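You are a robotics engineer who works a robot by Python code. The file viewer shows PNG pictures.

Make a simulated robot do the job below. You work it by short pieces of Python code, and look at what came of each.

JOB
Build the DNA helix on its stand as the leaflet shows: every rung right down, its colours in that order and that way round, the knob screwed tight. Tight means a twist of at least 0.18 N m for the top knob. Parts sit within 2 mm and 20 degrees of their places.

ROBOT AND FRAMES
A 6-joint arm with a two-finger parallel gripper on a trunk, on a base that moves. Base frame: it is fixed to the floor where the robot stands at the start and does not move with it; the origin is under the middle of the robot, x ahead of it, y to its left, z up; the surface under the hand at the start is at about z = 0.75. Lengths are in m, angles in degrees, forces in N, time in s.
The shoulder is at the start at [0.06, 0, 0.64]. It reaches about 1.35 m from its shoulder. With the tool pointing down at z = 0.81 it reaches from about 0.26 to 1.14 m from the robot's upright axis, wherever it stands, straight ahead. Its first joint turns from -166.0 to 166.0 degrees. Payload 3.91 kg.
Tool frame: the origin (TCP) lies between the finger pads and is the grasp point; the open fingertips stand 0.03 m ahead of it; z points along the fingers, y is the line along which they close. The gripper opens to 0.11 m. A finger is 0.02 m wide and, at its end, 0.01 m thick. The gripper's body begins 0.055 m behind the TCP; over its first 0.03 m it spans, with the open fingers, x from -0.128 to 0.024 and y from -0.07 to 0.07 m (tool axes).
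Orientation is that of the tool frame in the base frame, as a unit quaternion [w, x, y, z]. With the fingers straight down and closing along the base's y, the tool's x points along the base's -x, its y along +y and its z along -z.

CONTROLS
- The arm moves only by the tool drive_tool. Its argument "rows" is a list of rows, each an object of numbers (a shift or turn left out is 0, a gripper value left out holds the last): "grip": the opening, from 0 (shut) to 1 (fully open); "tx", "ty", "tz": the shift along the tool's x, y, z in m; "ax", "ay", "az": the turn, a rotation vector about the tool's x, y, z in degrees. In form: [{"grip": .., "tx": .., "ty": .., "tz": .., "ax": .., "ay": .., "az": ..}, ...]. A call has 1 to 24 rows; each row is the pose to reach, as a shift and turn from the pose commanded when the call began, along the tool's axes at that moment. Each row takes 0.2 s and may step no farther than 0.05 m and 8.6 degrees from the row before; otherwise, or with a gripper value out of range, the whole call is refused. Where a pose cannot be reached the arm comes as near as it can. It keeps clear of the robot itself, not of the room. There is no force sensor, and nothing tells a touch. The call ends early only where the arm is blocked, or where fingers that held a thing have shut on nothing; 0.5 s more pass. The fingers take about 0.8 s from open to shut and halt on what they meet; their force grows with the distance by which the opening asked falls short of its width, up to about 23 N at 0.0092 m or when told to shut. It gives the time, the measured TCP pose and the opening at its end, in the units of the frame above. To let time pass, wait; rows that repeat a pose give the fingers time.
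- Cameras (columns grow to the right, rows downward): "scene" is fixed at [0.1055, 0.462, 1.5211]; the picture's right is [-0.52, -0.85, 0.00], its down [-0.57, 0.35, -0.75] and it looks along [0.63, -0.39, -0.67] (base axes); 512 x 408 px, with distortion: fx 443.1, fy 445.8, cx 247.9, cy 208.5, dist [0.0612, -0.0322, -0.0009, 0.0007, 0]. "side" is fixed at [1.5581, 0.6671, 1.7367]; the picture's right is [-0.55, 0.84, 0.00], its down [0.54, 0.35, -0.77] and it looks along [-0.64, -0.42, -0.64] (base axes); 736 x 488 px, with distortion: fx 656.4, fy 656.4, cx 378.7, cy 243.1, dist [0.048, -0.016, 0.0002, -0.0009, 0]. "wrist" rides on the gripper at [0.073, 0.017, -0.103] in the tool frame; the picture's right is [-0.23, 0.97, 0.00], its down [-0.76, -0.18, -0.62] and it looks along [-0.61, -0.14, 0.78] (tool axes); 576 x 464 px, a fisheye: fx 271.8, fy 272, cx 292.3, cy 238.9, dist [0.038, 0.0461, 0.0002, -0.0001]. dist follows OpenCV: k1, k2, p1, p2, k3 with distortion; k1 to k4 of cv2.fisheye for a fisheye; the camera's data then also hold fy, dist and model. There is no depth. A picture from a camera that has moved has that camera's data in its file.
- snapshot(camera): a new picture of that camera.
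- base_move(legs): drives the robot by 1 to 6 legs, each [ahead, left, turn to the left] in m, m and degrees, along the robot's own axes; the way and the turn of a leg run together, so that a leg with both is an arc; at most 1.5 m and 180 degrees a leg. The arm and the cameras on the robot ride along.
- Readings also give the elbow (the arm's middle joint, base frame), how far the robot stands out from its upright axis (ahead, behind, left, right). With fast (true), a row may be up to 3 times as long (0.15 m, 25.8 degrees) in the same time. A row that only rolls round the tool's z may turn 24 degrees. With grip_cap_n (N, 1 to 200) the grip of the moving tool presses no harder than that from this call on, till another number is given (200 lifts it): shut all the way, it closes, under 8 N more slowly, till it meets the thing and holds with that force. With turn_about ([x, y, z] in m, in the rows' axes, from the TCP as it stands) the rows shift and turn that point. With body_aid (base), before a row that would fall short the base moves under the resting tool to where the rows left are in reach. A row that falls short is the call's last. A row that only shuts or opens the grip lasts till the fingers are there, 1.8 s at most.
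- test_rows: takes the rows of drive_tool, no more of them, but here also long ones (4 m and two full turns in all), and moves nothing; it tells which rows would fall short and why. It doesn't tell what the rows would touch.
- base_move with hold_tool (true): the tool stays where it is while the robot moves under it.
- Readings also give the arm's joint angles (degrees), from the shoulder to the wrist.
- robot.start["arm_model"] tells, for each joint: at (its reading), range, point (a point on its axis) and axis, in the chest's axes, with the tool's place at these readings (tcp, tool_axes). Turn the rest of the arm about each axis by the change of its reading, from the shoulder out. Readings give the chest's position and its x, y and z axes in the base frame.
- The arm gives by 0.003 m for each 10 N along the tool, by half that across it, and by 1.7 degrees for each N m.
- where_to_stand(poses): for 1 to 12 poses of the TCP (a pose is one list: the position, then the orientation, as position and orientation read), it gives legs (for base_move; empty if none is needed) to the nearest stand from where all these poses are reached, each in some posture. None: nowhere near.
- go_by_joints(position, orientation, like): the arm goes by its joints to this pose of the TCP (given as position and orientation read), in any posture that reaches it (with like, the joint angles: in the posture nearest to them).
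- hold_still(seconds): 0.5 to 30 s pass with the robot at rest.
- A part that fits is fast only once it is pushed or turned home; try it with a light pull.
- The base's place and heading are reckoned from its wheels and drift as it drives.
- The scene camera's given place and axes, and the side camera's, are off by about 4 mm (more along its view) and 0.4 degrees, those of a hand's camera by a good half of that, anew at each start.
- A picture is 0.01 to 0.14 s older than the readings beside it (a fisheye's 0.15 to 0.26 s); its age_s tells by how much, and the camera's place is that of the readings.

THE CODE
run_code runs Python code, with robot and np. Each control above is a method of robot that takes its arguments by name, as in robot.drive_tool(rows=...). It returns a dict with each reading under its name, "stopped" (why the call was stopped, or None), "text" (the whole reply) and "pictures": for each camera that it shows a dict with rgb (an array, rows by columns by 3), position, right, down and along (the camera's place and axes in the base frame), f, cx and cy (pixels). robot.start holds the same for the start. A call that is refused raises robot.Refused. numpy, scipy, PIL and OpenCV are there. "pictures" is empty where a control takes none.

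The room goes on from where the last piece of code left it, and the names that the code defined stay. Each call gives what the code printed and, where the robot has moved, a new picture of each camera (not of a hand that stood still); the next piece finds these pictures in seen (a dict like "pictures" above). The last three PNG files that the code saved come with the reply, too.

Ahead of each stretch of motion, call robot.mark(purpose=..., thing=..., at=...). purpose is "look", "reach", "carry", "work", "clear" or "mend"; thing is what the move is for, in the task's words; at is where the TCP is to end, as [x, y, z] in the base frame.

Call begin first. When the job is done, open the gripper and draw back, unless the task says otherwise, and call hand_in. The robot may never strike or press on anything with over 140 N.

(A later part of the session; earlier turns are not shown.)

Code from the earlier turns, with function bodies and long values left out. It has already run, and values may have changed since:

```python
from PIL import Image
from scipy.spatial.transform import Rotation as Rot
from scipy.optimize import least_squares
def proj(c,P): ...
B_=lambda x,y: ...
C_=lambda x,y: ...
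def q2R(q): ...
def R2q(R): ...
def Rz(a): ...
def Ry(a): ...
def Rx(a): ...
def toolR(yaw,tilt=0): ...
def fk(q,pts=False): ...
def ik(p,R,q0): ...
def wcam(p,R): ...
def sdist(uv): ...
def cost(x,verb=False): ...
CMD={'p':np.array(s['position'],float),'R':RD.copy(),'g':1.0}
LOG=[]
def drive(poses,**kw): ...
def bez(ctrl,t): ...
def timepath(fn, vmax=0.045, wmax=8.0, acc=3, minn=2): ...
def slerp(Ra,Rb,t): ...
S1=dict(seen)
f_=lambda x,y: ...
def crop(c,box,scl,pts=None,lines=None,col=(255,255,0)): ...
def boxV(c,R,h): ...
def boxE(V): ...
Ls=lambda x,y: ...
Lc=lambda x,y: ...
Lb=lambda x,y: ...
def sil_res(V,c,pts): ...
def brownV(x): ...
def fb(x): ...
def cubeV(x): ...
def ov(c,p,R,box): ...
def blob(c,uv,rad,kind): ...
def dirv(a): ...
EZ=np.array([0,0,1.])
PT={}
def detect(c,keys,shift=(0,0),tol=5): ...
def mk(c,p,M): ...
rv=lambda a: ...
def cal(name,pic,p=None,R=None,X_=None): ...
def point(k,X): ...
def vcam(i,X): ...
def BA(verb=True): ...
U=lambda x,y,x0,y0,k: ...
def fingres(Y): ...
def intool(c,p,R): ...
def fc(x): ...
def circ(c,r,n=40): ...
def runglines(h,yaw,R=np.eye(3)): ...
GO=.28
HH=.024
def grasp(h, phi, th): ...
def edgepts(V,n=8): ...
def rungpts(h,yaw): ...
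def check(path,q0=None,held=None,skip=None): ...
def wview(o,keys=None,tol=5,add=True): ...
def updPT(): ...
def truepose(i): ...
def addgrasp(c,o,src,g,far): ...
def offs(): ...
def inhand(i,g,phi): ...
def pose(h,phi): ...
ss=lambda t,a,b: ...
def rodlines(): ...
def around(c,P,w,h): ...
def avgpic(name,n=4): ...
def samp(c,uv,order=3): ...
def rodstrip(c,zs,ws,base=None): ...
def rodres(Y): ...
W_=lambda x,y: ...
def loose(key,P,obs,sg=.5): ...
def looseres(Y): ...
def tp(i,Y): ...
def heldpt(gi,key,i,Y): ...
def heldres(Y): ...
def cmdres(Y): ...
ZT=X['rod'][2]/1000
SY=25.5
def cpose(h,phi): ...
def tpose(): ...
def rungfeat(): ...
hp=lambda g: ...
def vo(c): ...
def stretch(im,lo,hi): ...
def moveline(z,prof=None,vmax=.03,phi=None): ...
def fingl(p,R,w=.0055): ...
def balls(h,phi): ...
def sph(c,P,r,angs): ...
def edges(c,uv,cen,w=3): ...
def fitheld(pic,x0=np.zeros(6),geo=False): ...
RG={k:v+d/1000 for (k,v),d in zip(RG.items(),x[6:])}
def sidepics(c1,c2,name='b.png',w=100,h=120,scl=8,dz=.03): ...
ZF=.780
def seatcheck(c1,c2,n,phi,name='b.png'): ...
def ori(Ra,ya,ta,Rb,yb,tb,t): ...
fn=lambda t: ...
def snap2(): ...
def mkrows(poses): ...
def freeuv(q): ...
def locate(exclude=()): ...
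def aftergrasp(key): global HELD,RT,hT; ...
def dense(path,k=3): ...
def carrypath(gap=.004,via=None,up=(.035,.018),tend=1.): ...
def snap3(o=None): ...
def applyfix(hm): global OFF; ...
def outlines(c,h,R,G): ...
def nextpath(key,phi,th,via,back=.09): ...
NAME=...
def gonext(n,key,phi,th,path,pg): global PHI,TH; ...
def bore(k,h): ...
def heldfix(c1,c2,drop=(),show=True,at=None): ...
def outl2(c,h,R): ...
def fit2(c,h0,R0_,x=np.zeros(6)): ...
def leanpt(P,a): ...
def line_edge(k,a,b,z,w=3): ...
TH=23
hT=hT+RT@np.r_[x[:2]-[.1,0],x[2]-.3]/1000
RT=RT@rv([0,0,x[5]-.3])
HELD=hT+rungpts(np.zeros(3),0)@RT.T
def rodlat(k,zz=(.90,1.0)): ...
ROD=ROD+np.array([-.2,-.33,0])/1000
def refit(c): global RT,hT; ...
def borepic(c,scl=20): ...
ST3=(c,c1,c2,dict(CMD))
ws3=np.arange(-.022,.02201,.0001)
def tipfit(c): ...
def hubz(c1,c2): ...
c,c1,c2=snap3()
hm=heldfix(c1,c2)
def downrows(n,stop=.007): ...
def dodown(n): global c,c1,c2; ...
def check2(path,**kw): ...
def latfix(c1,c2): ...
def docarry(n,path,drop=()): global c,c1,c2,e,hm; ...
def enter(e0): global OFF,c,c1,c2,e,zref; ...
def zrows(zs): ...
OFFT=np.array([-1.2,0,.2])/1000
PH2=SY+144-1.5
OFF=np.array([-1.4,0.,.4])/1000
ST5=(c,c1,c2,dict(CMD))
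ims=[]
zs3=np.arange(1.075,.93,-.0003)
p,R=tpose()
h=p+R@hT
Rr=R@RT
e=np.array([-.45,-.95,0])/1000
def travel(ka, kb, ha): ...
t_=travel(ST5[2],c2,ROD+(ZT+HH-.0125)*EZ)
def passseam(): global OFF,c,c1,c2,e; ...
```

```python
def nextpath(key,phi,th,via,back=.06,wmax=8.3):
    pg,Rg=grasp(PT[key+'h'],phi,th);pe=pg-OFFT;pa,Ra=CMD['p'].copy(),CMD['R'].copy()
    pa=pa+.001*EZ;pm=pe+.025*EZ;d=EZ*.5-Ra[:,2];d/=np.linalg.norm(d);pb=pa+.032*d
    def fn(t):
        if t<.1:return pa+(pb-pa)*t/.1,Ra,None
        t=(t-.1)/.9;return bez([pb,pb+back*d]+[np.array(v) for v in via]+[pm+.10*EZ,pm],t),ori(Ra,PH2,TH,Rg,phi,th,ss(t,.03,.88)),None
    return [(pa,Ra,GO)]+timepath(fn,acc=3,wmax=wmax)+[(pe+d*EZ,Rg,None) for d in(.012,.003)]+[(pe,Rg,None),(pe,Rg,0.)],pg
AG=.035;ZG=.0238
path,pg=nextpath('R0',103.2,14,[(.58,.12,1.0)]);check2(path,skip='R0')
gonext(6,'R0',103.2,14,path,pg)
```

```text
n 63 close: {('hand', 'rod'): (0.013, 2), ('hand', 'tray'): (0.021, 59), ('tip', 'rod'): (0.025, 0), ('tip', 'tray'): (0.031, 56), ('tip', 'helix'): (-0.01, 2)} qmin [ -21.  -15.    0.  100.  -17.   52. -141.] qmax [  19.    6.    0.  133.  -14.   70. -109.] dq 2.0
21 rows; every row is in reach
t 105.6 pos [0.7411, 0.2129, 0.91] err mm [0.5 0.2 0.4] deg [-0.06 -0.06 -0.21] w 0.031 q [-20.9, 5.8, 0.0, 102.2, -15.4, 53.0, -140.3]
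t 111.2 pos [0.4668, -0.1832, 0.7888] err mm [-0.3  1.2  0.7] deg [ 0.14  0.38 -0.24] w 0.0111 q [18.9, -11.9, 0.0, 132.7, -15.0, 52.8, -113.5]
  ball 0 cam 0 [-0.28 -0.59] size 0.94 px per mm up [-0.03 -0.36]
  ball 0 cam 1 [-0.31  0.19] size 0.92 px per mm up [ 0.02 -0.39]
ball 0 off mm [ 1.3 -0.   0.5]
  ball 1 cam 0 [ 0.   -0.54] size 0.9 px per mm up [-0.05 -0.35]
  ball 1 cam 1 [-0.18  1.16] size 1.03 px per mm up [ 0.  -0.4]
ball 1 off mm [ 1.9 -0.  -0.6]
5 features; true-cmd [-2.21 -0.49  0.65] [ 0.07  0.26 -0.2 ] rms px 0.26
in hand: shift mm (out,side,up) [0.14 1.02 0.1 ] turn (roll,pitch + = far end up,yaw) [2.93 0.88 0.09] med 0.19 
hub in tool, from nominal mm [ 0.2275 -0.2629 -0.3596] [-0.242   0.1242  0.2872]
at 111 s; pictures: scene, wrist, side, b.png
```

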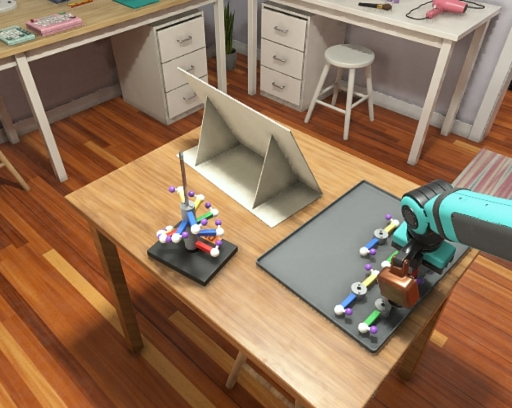

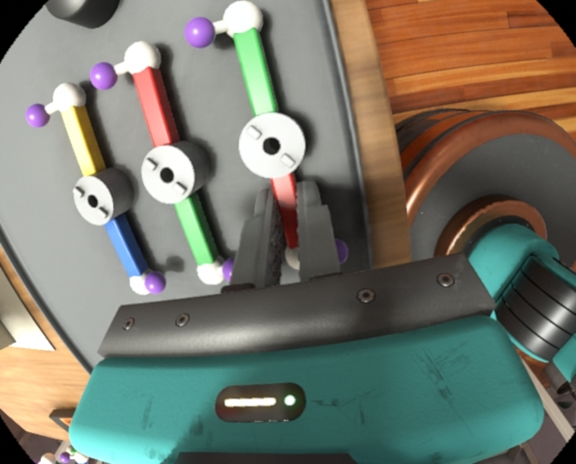

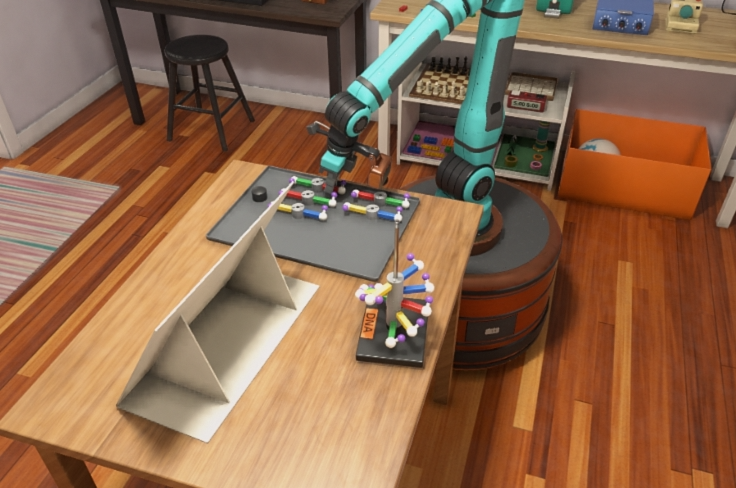

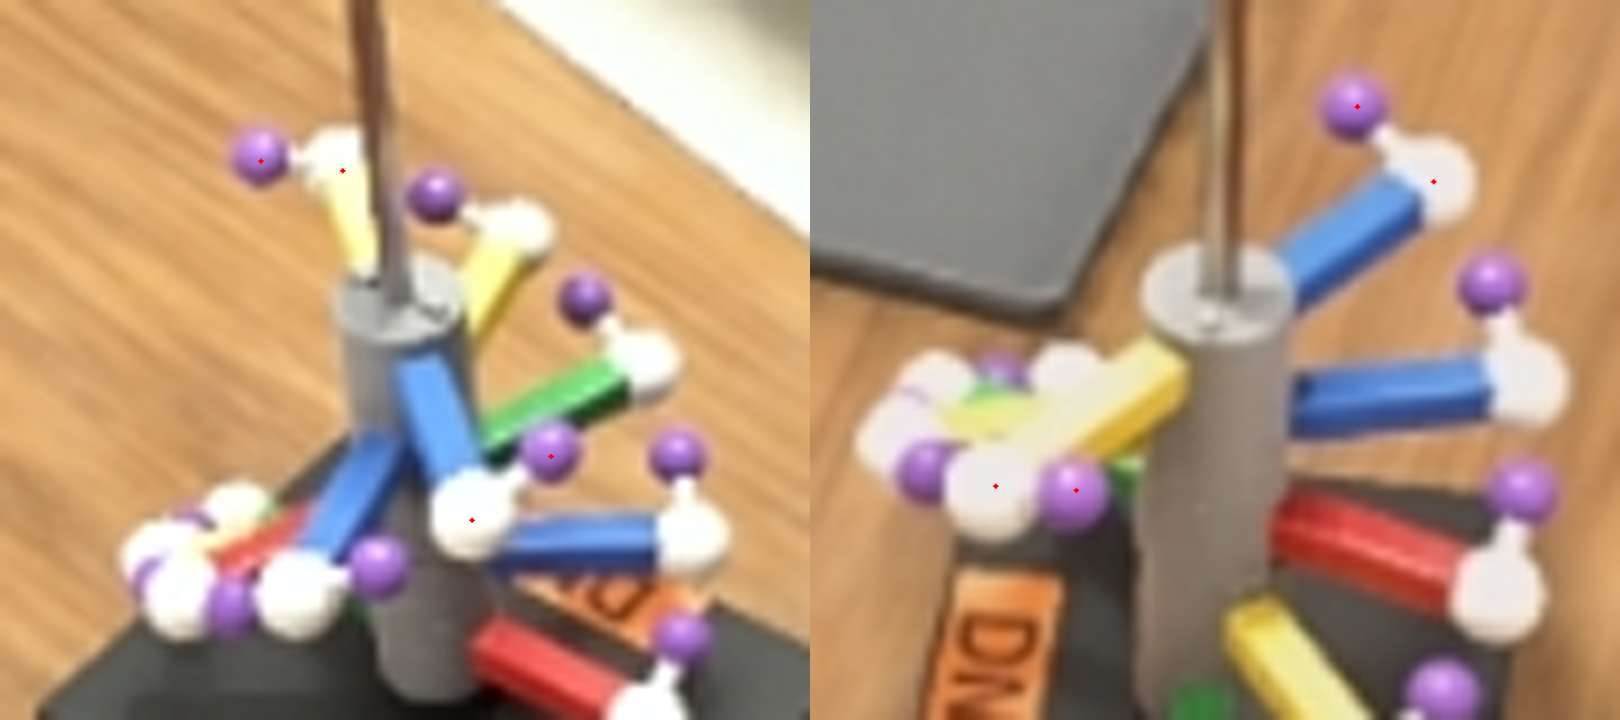

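```python
FB=np.array([1.35,-.3,0])/1000
def outlines(c,h,R,G):
    f=rungfeat();L=[]
    P=h+R@f['p1'];L.append((sph(c,P,G['rp'],np.arange(30,320,10)),P))
    P=h+R@np.array([-G['wr'],0,G['wz']]);L.append((sph(c,P,G['rw'],np.r_[np.arange(200,225,8),np.arange(315,380,8)]),P))
    L.append((h+np.array([G['rh']*dirv(a) for a in np.arange(-50,192,5)])@R.T,h))
    P=h+R@f['p0'];L.append((sph(c,P,G['rp'],np.arange(-40,31,10)),P))
    return L
def fitheld(pic,x0=np.zeros(6)):
    c=cal('wrist',pic,np.zeros(3),np.eye(3));x=np.array(x0,float)
    def mod(x): return outlines(c,hT+RT@x[:3]/1000,RT@rv(x[3:6]),RG)
    for w in (5,3,2,2):
        E=[edges(c,proj(c,a),proj(c,b),w) for a,b in mod(x)];e=np.vstack([a for a,b in E]);n=np.vstack([b for a,b in E]);ok=e[:,1]>2
        r=least_squares(lambda x:np.r_[((np.vstack([proj(c,a) for a,b in mod(x)])-e)*n).sum(1)[ok],x*[.05,.3,.05,1.5,.05,.05]],x,loss='soft_l1',f_scale=.3);x=r.x
    print('in hand: shift',x[:3].round(2),'turn',x[3:6].round(2),'med',np.median(np.abs(r.fun)).round(2));return x
refit(snap3()[0])
PH2=SY-.8;OFF=np.array([-1.4,.3,.4])/1000
path=carrypath(gap=.003,via=(.52,.04,1.10),up=(.038,.018),tend=.88);check2(path,held=HELD)
docarry(6,path)
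```

```text
in hand: shift [ 0.16  0.   -0.19] turn [ 0.08  0.1  -0.04] med 0.14
n 60 close: {('hand', 'tray'): (0.025, 0), ('tip', 'rod'): (0.025, 49), ('tip', 'tray'): (0.031, 0), ('held', 'rod'): (0.015, 59), ('held', 'tray'): (0.023, 0)} qmin [ -17.  -15.    0.   54.  -15.   53. -114.] qmax [ 19.  27.   0. 132.  -2. 113.  -9.] dq 3.0
20 rows; every row is in reach
t 116.2 pos [0.8228, 0.22, 1.0731] err mm [-0.1 -0.3  0. ] deg [-0.01 -0.08 -0.08] w 0.0111 q [-16.6, 26.0, 0.0, 55.6, -1.9, 111.8, -8.5]
in hand: shift [ 0.16 -0.04 -0.11] turn [ 0.74  0.55 -0.4 ] med 0.26
0h [-0.06  0.18]; 0p0 [-0.24  0.  ]; 0p1 [-0.05 -0.21]; 1h x; 1p0 x; 1p1 x;  
 offset [-0.75  0.49  0.35] max res 0.16 hub - rod, bias taken off [  -2.03    0.77 1062.28]
bore hidden
sideways offsets [-0.17] -> hub - rod None
at 116 s; pictures: scene, wrist, side, a.png, c.png
```

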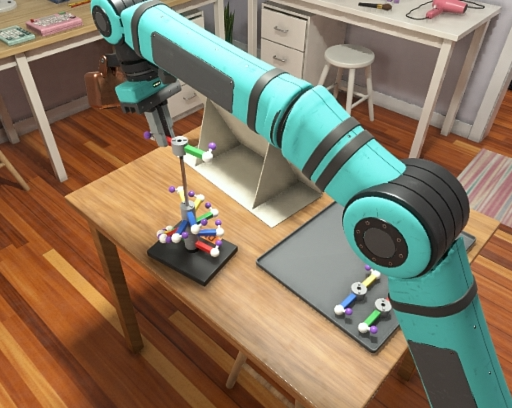

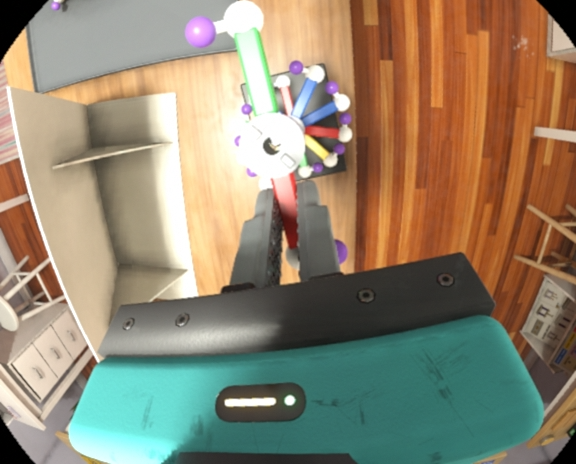

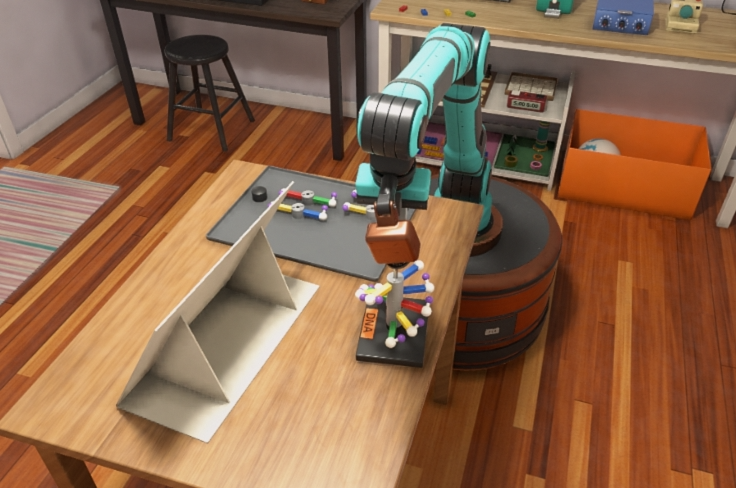

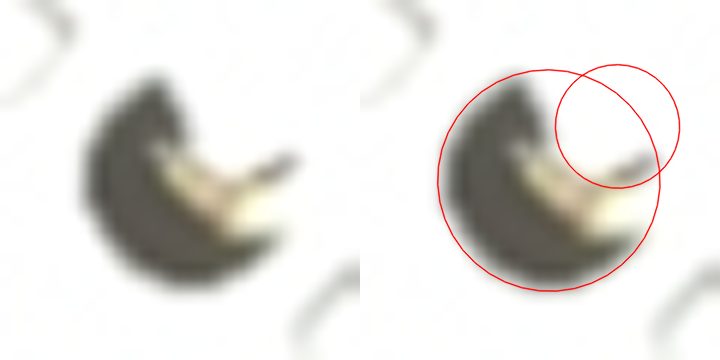

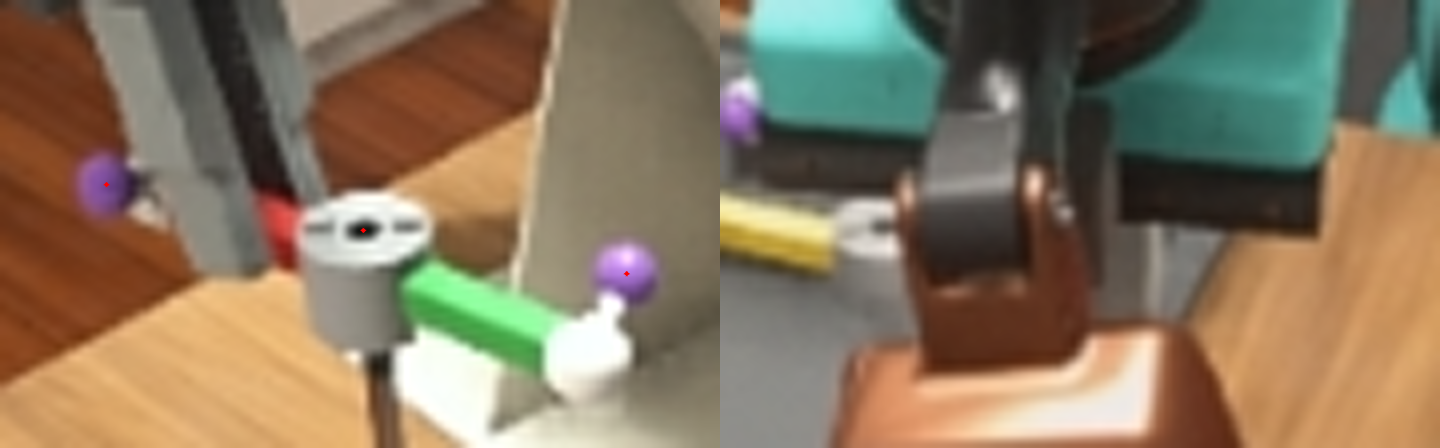

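```python
enter([0.,.1])
```

```text
t 117.6 pos [0.8235, 0.2205, 1.0581] err mm [0.8 0.  0.5] deg [-0.14  0.26 -0.01] w 0.0111 q [-16.6, 25.7, 0.0, 57.8, -2.0, 110.1, -8.8]
in hand: shift [ 0.14  0.09 -0.33] turn [ 0.81  0.76 -0.08] med 0.25
bore hidden
sideways offsets [-0.19] -> hub - rod None
tip fit: n 21 r 3.02 res 0.1 tip in rung (out,side) [0.1  0.23] hub - rod [ 0.01 -0.25]
at 118 s; pictures: scene, wrist, side, a.png
```

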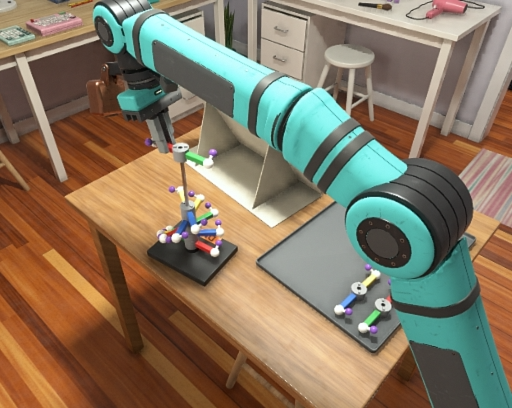

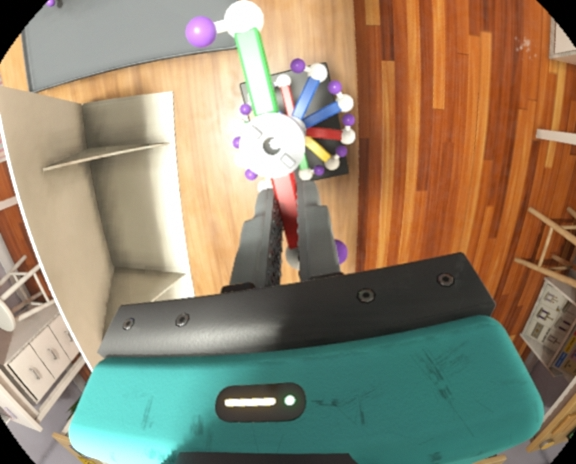

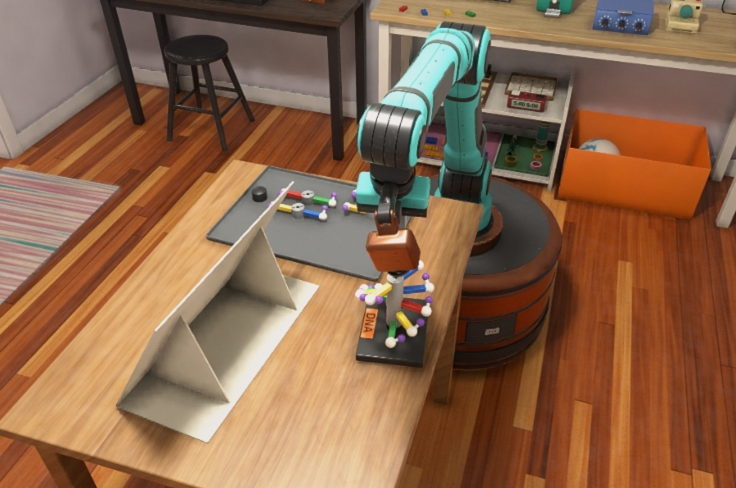

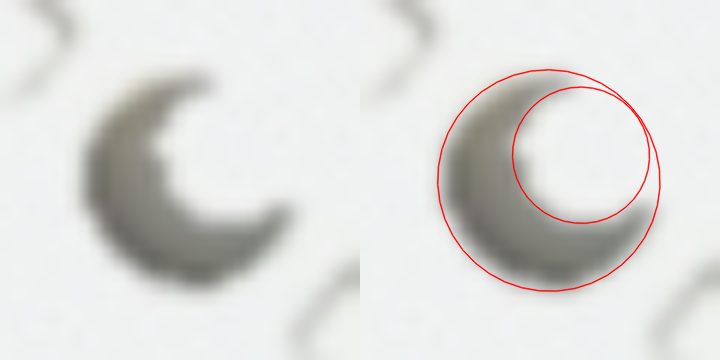

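```python
if passseam(): dodown(6)
```

```text
t 119.4 pos [0.8233, 0.2206, 1.0492] err mm [ 0.6 -0.1  0.6] deg [ 0.02  0.06 -0.02] w 0.0111 q [-16.6, 25.4, 0.0, 59.2, -2.0, 108.9, -8.8]
in hand: shift [ 0.11  0.12 -0.05] turn [ 1.1   0.74 -0.13] med 0.24
tip fit: n 28 r 3.19 res 0.07 tip in rung (out,side) [-0.12  0.2 ] hub - rod [ 0.2  -0.14]
sank of 9 mm: pictures [np.float64(9.4), np.float64(11.000000000000002)] joints 8.9 deflection deg 0.25 OFF [-1.3937  0.1873  0.4   ]
at 119 s; pictures: scene, wrist, side, c.png
```

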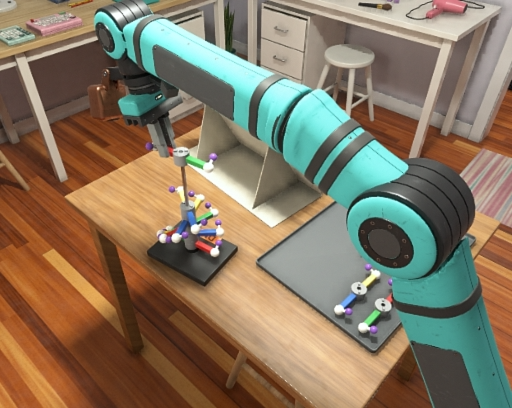

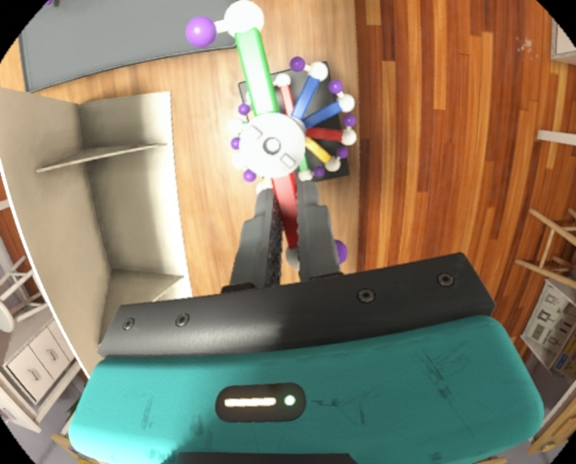

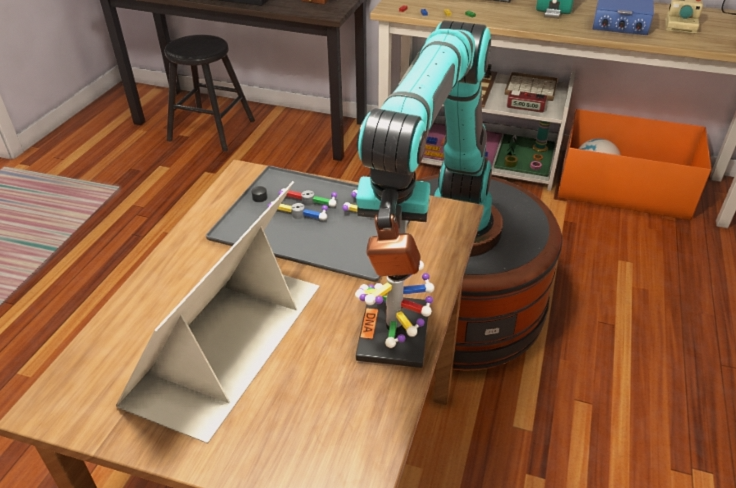

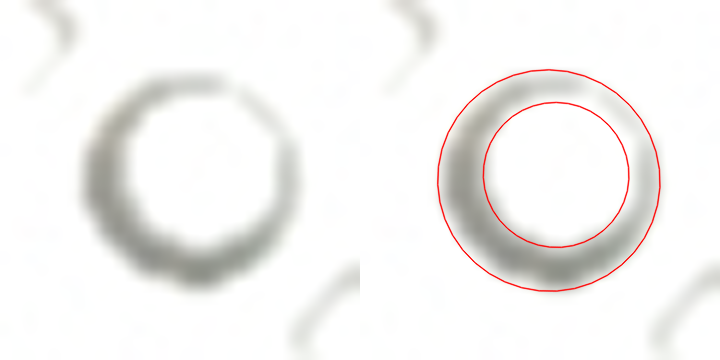

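```python
def passseam():
    global OFF,c,c1,c2,e
    OFF=OFF+.85*np.r_[e[:2],0];b1,b2=c1,c2;o0=LOG[-1][1]
    o=drive(zrows(ZT+HH+np.array([-.0135,-.016,-.019,-.0215])))
    c,c1,c2=snap3();x=fitheld(c);e=tipfit(c);Image.fromarray(borepic(c,8)).save('c.png')
    T=[travel(a,b,ROD+(ZT+HH-.0125)*EZ) for a,b in((b1,c1),(b2,c2))];dj=(fk(o0['joint angles'])[0]-fk(o['joint angles'])[0])[2]*1000
    da=np.degrees(Rot.from_matrix(q2R(o['orientation'])@q2R(o0['orientation']).T).magnitude())
    print('sank of 9 mm: pictures',np.round(T,1),'joints',dj.round(1),'deflection deg',da.round(2),'OFF',OFF*1000)
    return T[1 if 80<PH2 else 0]>8 and dj>7.5 and da<.42 and abs(x[4])<1.3 and np.linalg.norm(e[:2])<.00065
dodown(6)
```

```text
t 121.2 pos [0.8226, 0.2207, 0.9434] err mm [-0.1 -0.   1.3] deg [0.03 0.06 0.1 ] w 0.0111 q [-16.6, 24.5, 0.0, 71.7, -1.9, 97.4, -8.4]
in hand: shift [ 0.13  0.22 -0.1 ] turn [ 0.31  0.34 -0.12] med 0.24
t 122.2 pos [0.8234, 0.2213, 0.9374] err mm [0.7 0.6 3.1] deg [-0.13  0.14 -0.12] w 0.0111 q [-16.6, 24.6, 0.0, 72.2, -1.9, 96.8, -8.3]
in hand: shift [0.1  0.27 0.19] turn [ 0.16  0.12 -0.13] med 0.25
  ball 0 cam 0 [ 0.35 -0.59] size 0.85 px per mm up [-0.06 -0.37]
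  ball 1 cam 0 [-0.86 -0.36] size 0.92 px per mm up [-0.02 -0.37]
at 122 s; pictures: scene, wrist, side, b.png
```

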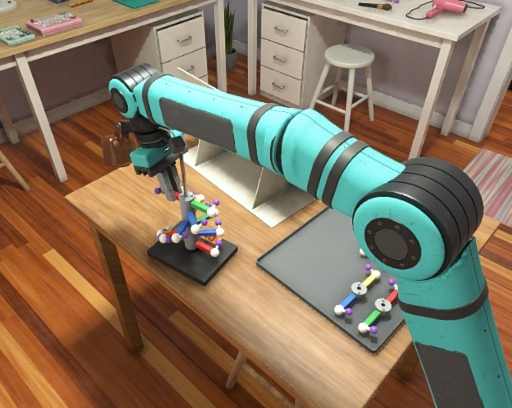

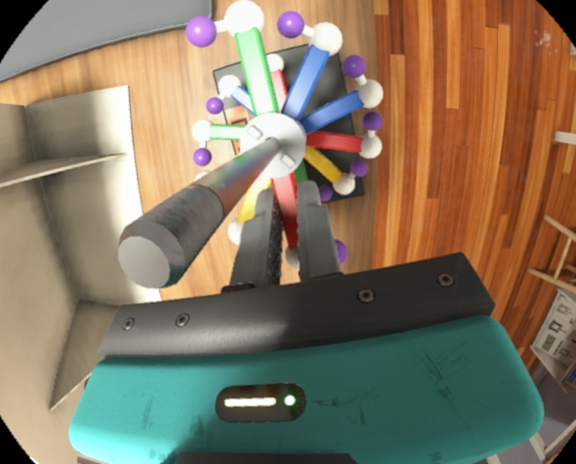

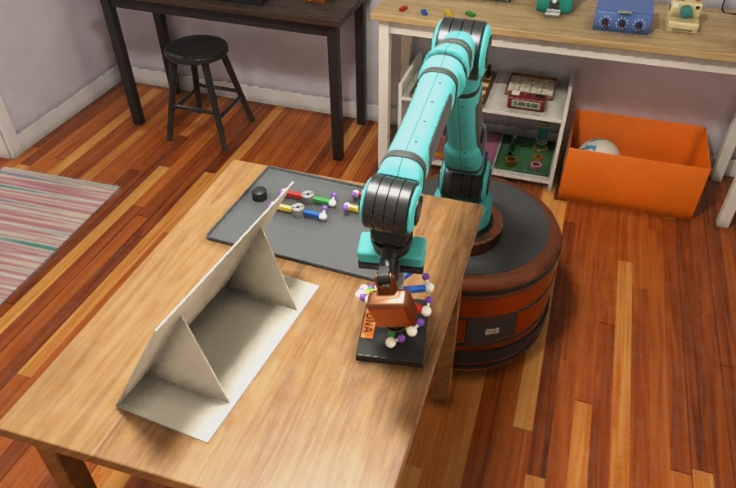

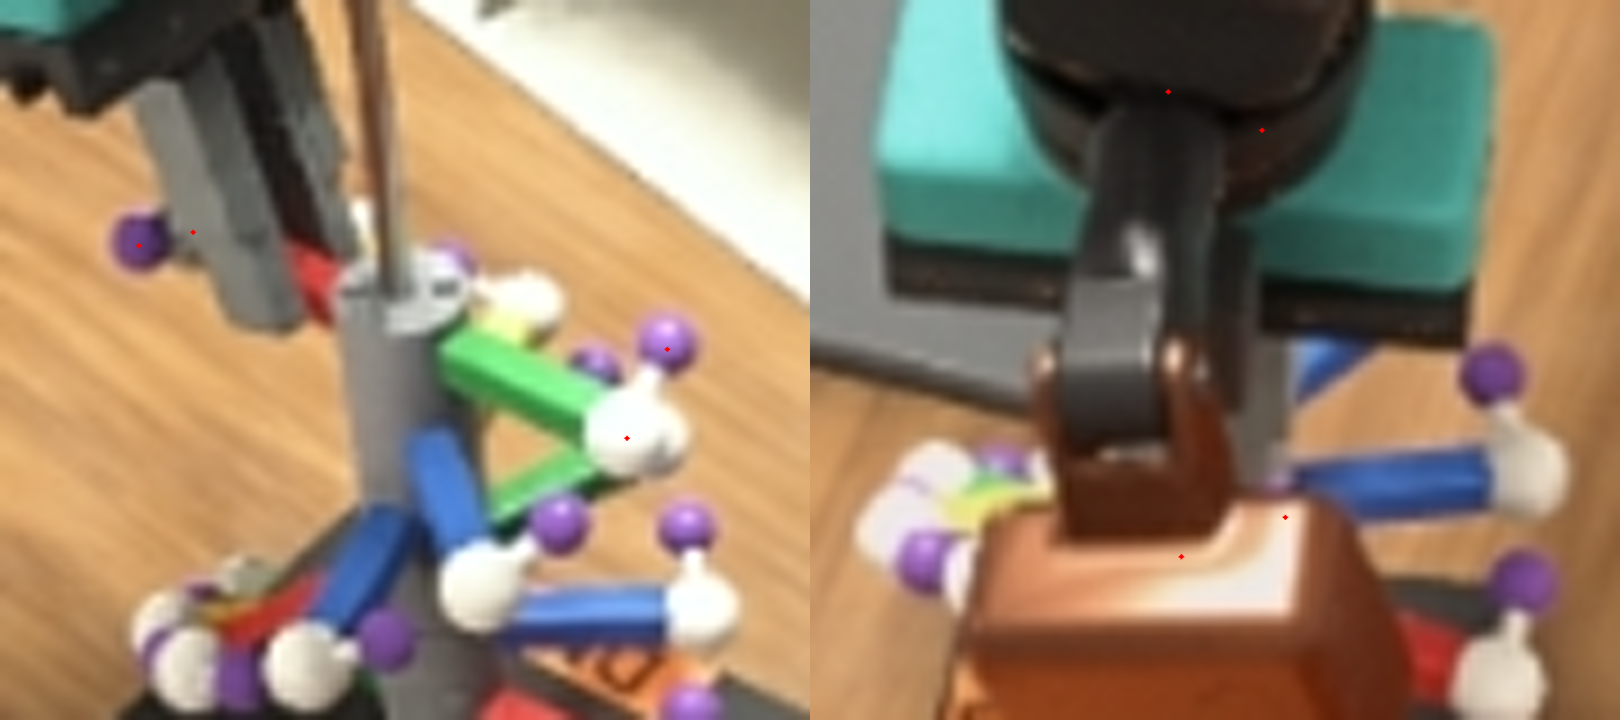

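```python
OFFT=np.array([-1.6,.1,.3])/1000
path,pg=nextpath('L0',103.2,14,[(.82,.40,1.08),(.52,.24,1.02)],back=.07);check2(path,skip='L0')
gonext(7,'L0',103.2,14,path,pg)
```

```text
n 72 close: {('hand', 'rod'): (0.023, 1), ('tip', 'rod'): (0.025, 2), ('tip', 'tray'): (0.031, 71), ('tip', 'helix'): (-0.01, 2)} qmin [-25. -20.   0.  62. -16.  59. -91.] qmax [ -5.  26.   0. 138.  -2. 105.  -8.] dq 2.0
24 rows; every row is in reach
t 123.1 pos [0.8235, 0.2194, 0.9375] err mm [ 0.8 -1.3  2.2] deg [ 0.04 -0.05 -0.01] w 0.031 q [-16.5, 24.5, 0.0, 72.4, -1.7, 96.4, -8.4]
t 129.1 pos [0.4292, -0.0144, 0.7887] err mm [1.  2.1 0.7] deg [-0.11  0.43 -0.25] w 0.0111 q [-5.3, -18.1, 0.0, 137.6, -16.2, 59.8, -89.7]
  ball 0 cam 0 [ 0.29 -0.52] size 0.94 px per mm up [-0.06 -0.37]
  ball 0 cam 1 [-0.   -0.31] size 1.13 px per mm up [ 0.01 -0.41]
ball 0 off mm [-0.  -0.4  0.9]
  ball 1 cam 0 [-0.98 -0.1 ] size 0.92 px per mm up [-0.02 -0.37]
  ball 1 cam 1 [-0.32  0.03] size 1.08 px per mm up [ 0.01 -0.4 ]
ball 1 off mm [1.3 0.9 0.5]
2 features; true-cmd [-0.77 -0.59 -0.13] [ 0.11  0.06 -0.37] rms px 0.19
in hand: shift [ 0.01 -0.14 -0.65] turn [-0.02  0.01 -0.82] med 0.12
hub in tool, from nominal mm [0.7117 0.2523 0.5126] [-0.0369  0.1182 -0.4531]
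at 129 s; pictures: scene, wrist, side, b.png
```

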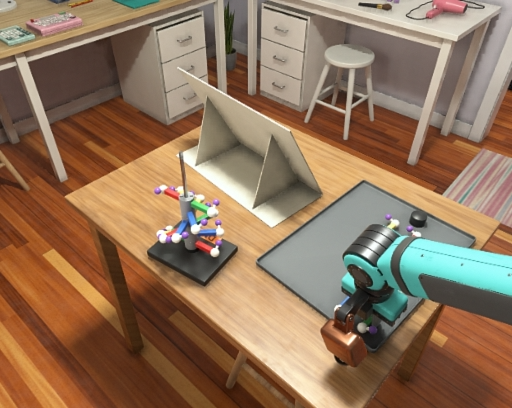

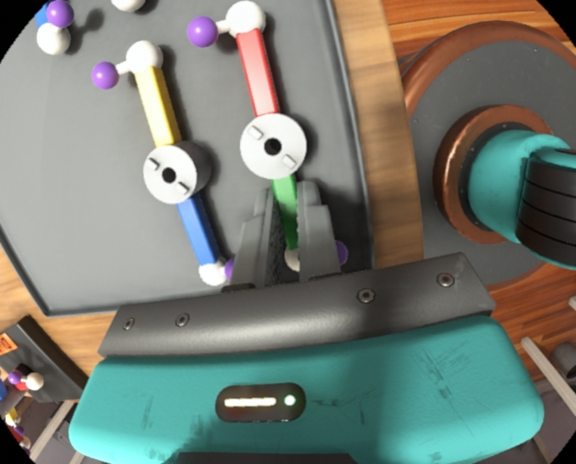

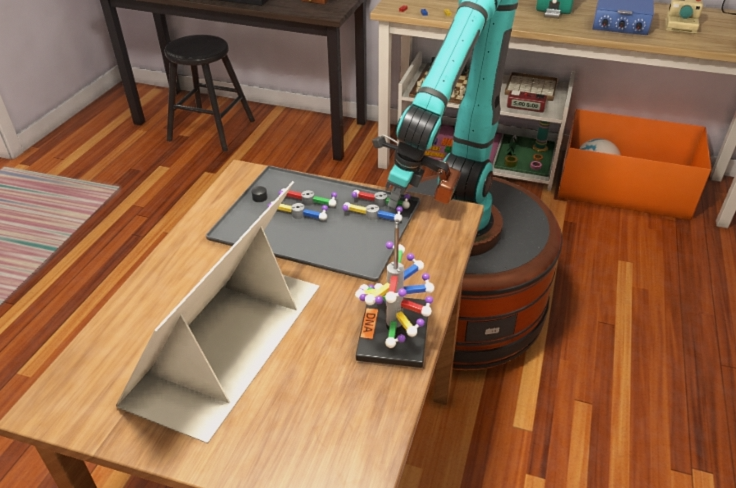

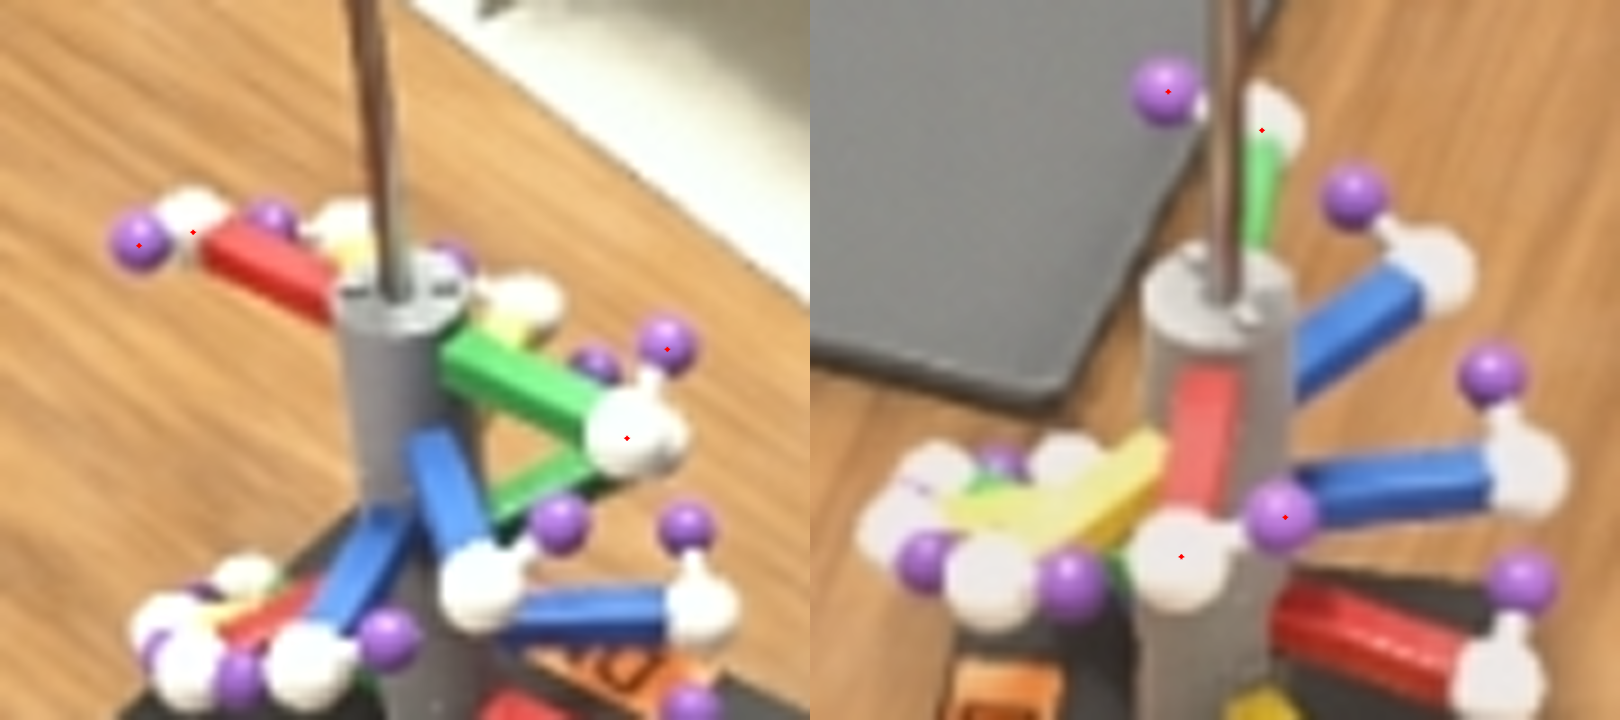

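```python
FB=np.array([.7,0,0])/1000
PH2=SY+36-.4;OFF=np.array([-1.5,.4,.4])/1000
path=carrypath(gap=.003,via=(.52,.10,1.10),up=(.042,.02),tend=.85);check2(path,held=HELD)
docarry(7,path)
if np.linalg.norm((hm-ROD-FB)[:2])<.0012: enter([0,0.])
```

```text
n 54 close: {('tip', 'rod'): (0.028, 53), ('tip', 'tray'): (0.031, 0), ('held', 'rod'): (0.015, 53), ('held', 'tray'): (0.023, 4)} qmin [-20. -20.   0.  59. -16.  60. -91.] qmax [ -5.  24.   0. 137. -10. 108. -44.] dq 3.0
18 rows; every row is in reach
t 133.5 pos [0.8061, 0.2395, 1.0722] err mm [0.6 1.2 0. ] deg [ 0.06  0.15 -0.01] w 0.0111 q [-20.2, 23.2, 0.0, 60.2, -9.5, 106.7, -43.4]
in hand: shift [ 0.21 -0.17 -0.73] turn [ 0.24  0.32 -0.12] med 0.21
0h [-0.63  0.75]; 0p0 [-0.56  0.74]; 0p1 [-0.86  0.34]; 1h x; 1p0 [0.23 1.65]; 1p1 [0.05 1.44];  
 offset [ 1.28  1.   -1.96] max res 0.19 hub - rod, bias taken off [   0.79    1.01 1059.97]
bore hidden
sideways offsets [-1.44] -> hub - rod None
at 134 s; pictures: scene, wrist, side, a.png, c.png
```

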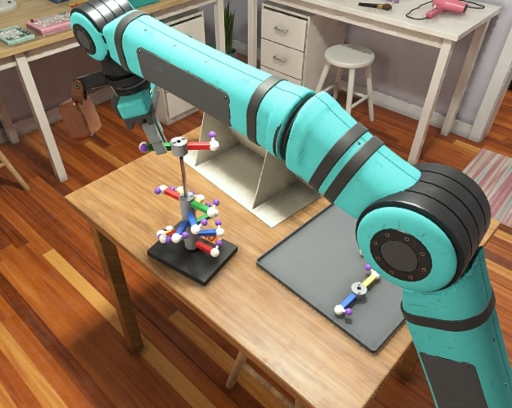

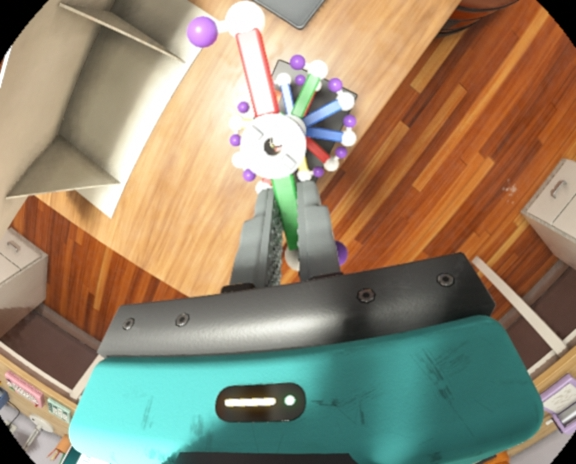

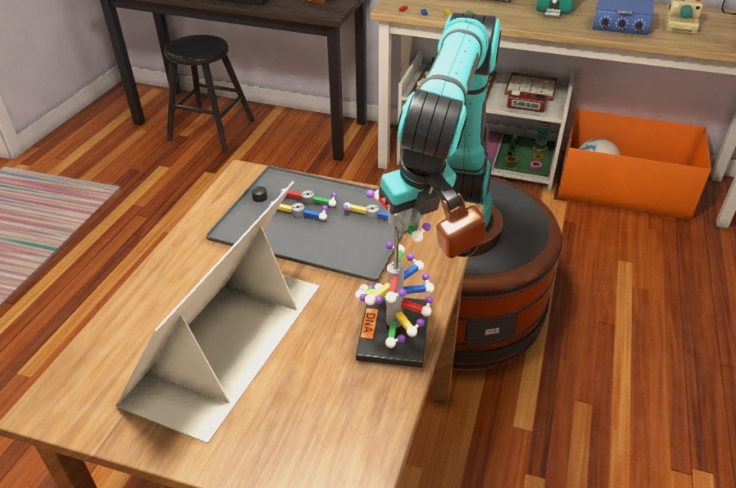

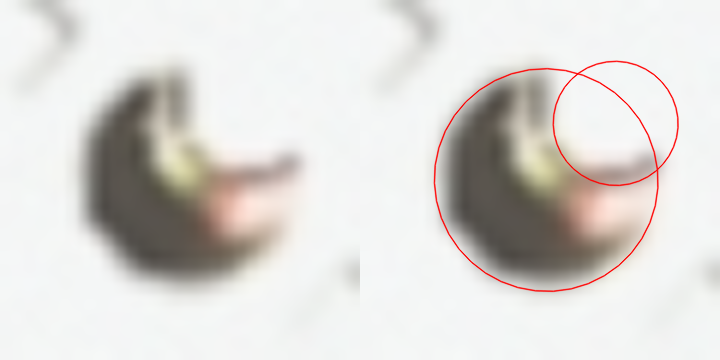

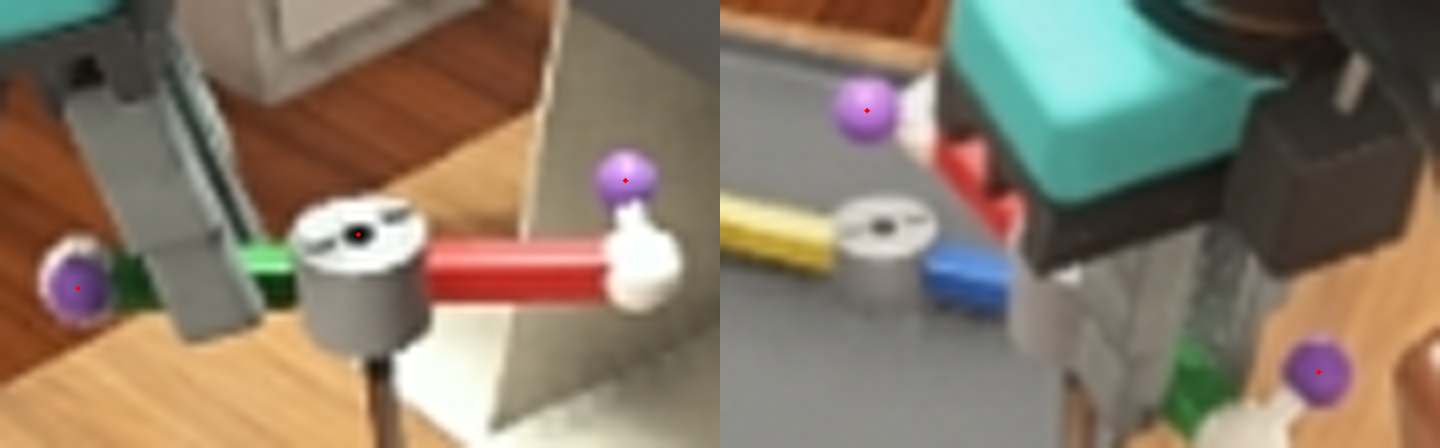

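```python
OFF[2]=-.0011
enter([.55,.95])
if np.linalg.norm(e[:2])<.001 and passseam(): dodown(7)
```

```text
t 134.8 pos [0.8055, 0.2384, 1.0594] err mm [0.8 1.  1.2] deg [ 0.17  0.2  -0.19] w 0.0111 q [-20.1, 22.8, 0.0, 62.2, -9.3, 105.2, -43.2]
in hand: shift [ 0.05  0.03 -0.68] turn [ 0.12 -0.14 -0.01] med 0.17
bore hidden
sideways offsets [0.38] -> hub - rod None
tip fit: n 22 r 3.08 res 0.09 tip in rung (out,side) [0.62 0.32] hub - rod [-0.02 -0.69]
t 136.4 pos [0.8054, 0.2384, 1.0512] err mm [0.7 0.4 2. ] deg [ 0.    0.25 -0.13] w 0.0111 q [-20.1, 22.7, 0.0, 63.0, -9.5, 104.5, -43.1]
in hand: shift [ 0.04  0.   -0.79] turn [ 0.15 -0.05  0.03] med 0.15
tip fit: n 29 r 3.03 res 0.07 tip in rung (out,side) [0.26 0.62] hub - rod [ 0.42 -0.53]
sank of 9 mm: pictures [6.6 7.8] joints 6.0 deflection deg 0.18 OFF [-0.9682  0.7599 -1.1   ]
at 136 s; pictures: scene, wrist, side, a.png, c.png
```

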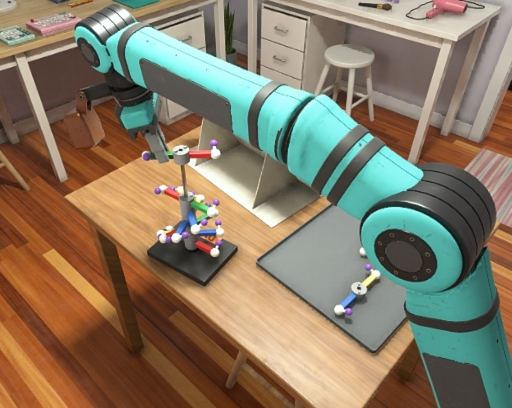

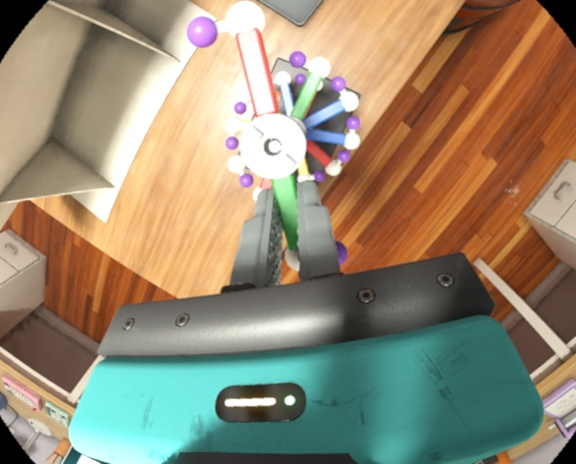

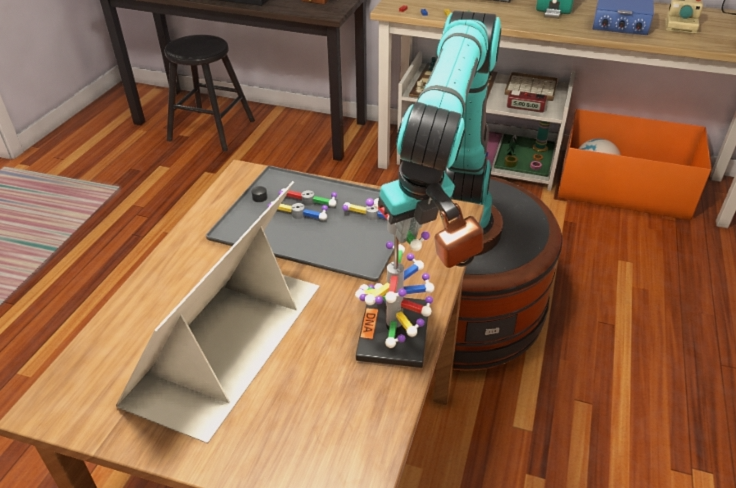

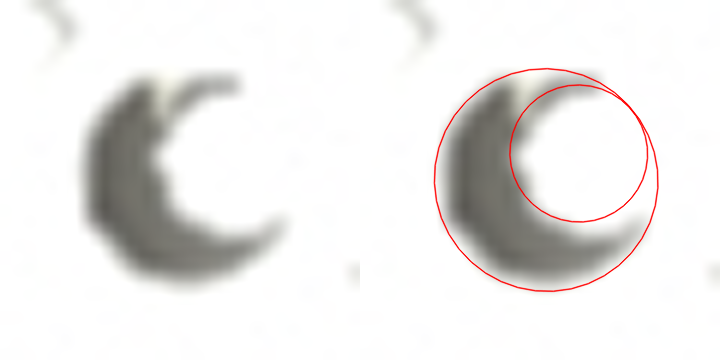

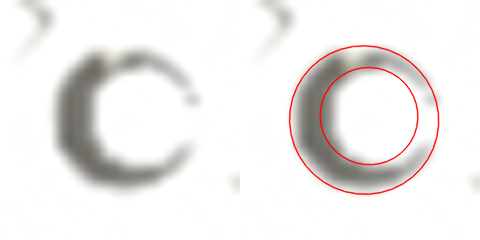

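```python
def retry(n,d):
    global OFF,c,c1,c2,e
    b1,b2=c1,c2;o0=LOG[-1][1];OFF=OFF+np.r_[d,0]/1000
    robot.mark(purpose='mend',thing=NAME[n],at=CMD['p'].tolist())
    o=drive(zrows(ZT+HH+np.array([-.017,-.0175,-.020,-.0225])))
    c,c1,c2=snap3();x=fitheld(c);e=tipfit(c);Image.fromarray(borepic(c,8)).save('c.png')
    T=[travel(a,b,ROD+(ZT+HH-.019)*EZ) for a,b in((b1,c1),(b2,c2))];dj=(fk(o0['joint angles'])[0]-fk(o['joint angles'])[0])[2]*1000
    print('sank of 3.5 mm: pictures',np.round(T,1),'joints',dj.round(1));return T[1 if 80<PH2 else 0]>2.4
retry(7,[-.05,-.5])
```

```text
t 137.7 pos [0.8051, 0.2394, 1.0483] err mm [0.3 0.9 0.1] deg [ 0.1   0.31 -0.14] w 0.0111 q [-20.1, 22.6, 0.0, 63.6, -9.3, 103.9, -43.0]
in hand: shift [ 0.09 -0.01 -0.78] turn [0.13 0.13 0.03] med 0.16
tip fit: n 30 r 3.09 res 0.08 tip in rung (out,side) [-0.33  0.27] hub - rod [0.4  0.16]
sank of 3.5 mm: pictures [3.8 3.8] joints 4.4
at 138 s; pictures: scene, wrist, side, c.png
```

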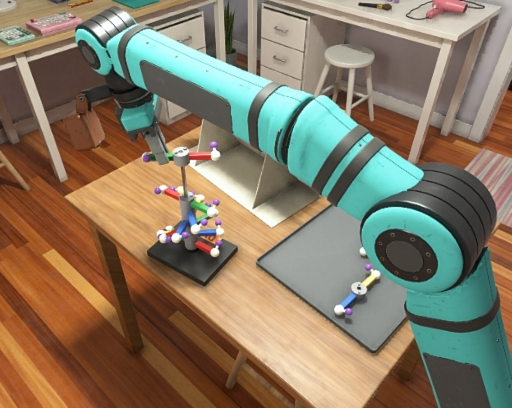

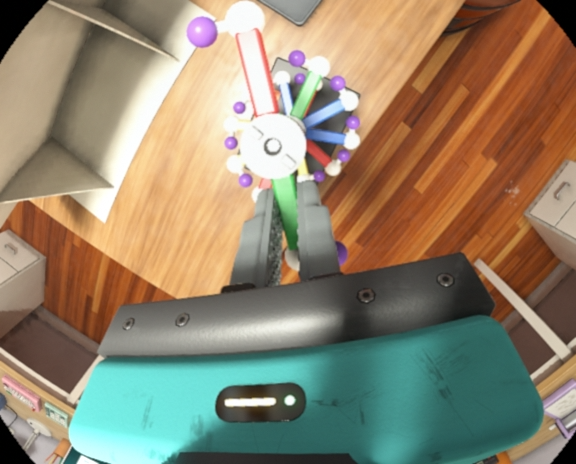

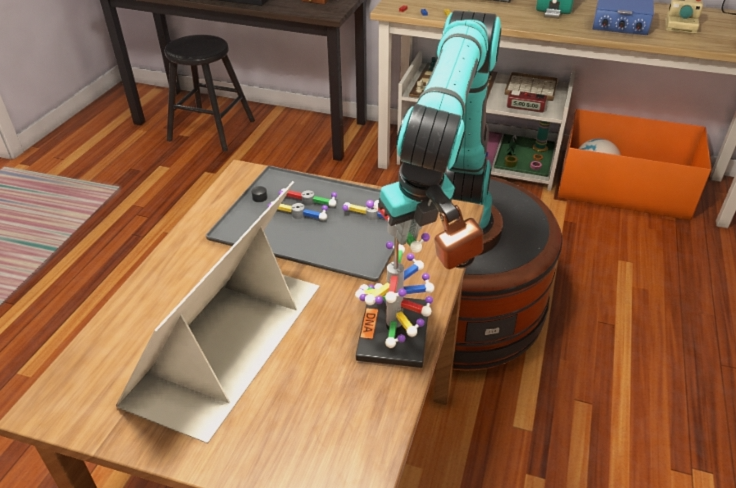

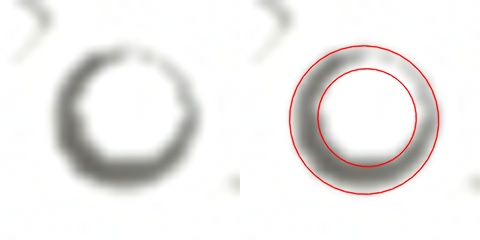

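```python
import inspect
robot.mark(purpose='carry',thing=NAME[7],at=pose(ROD+(ZF+7*HH)*EZ,PH2)[0].tolist())
OFF[0]+=.0002
print(downrows(7));print(dodown(7))
```

```text
[1.0339 1.0269 1.0121 0.9867 0.9656 0.955 ]
t 139.3 pos [0.8061, 0.2383, 0.9666] err mm [ 1.5 -0.2 -0.2] deg [-0.    0.23 -0.29] w 0.0111 q [-20.1, 22.0, 0.0, 73.0, -9.1, 95.3, -41.5]
in hand: shift [ 0.08 -0.04 -0.91] turn [0.02 0.36 0.07] med 0.21
t 140.0 pos [0.805, 0.2385, 0.9606] err mm [ 0.4 -0.   1.6] deg [ 0.06  0.15 -0.12] w 0.0111 q [-20.2, 22.0, 0.0, 73.7, -9.1, 94.6, -41.4]
in hand: shift [ 0.08 -0.05 -1.1 ] turn [0.04 0.47 0.07] med 0.17
  ball 0 cam 0 [-0.11 -0.63] size 0.89 px per mm up [-0.07 -0.38]
  ball 0 cam 1 [0.92 0.88] size 0.98 px per mm up [ 0.03 -0.42]
ball 0 off mm [0.9 1.  0.3]
  ball 1 cam 0 [-0.16 -0.72] size 0.93 px per mm up [-0.02 -0.38]
  ball 1 cam 1 [-0.54  0.05] size 1.06 px per mm up [-0.   -0.41]
ball 1 off mm [ 1.4 -0.3  0.8]
True
at 140 s; pictures: scene, wrist, side, b.png
```

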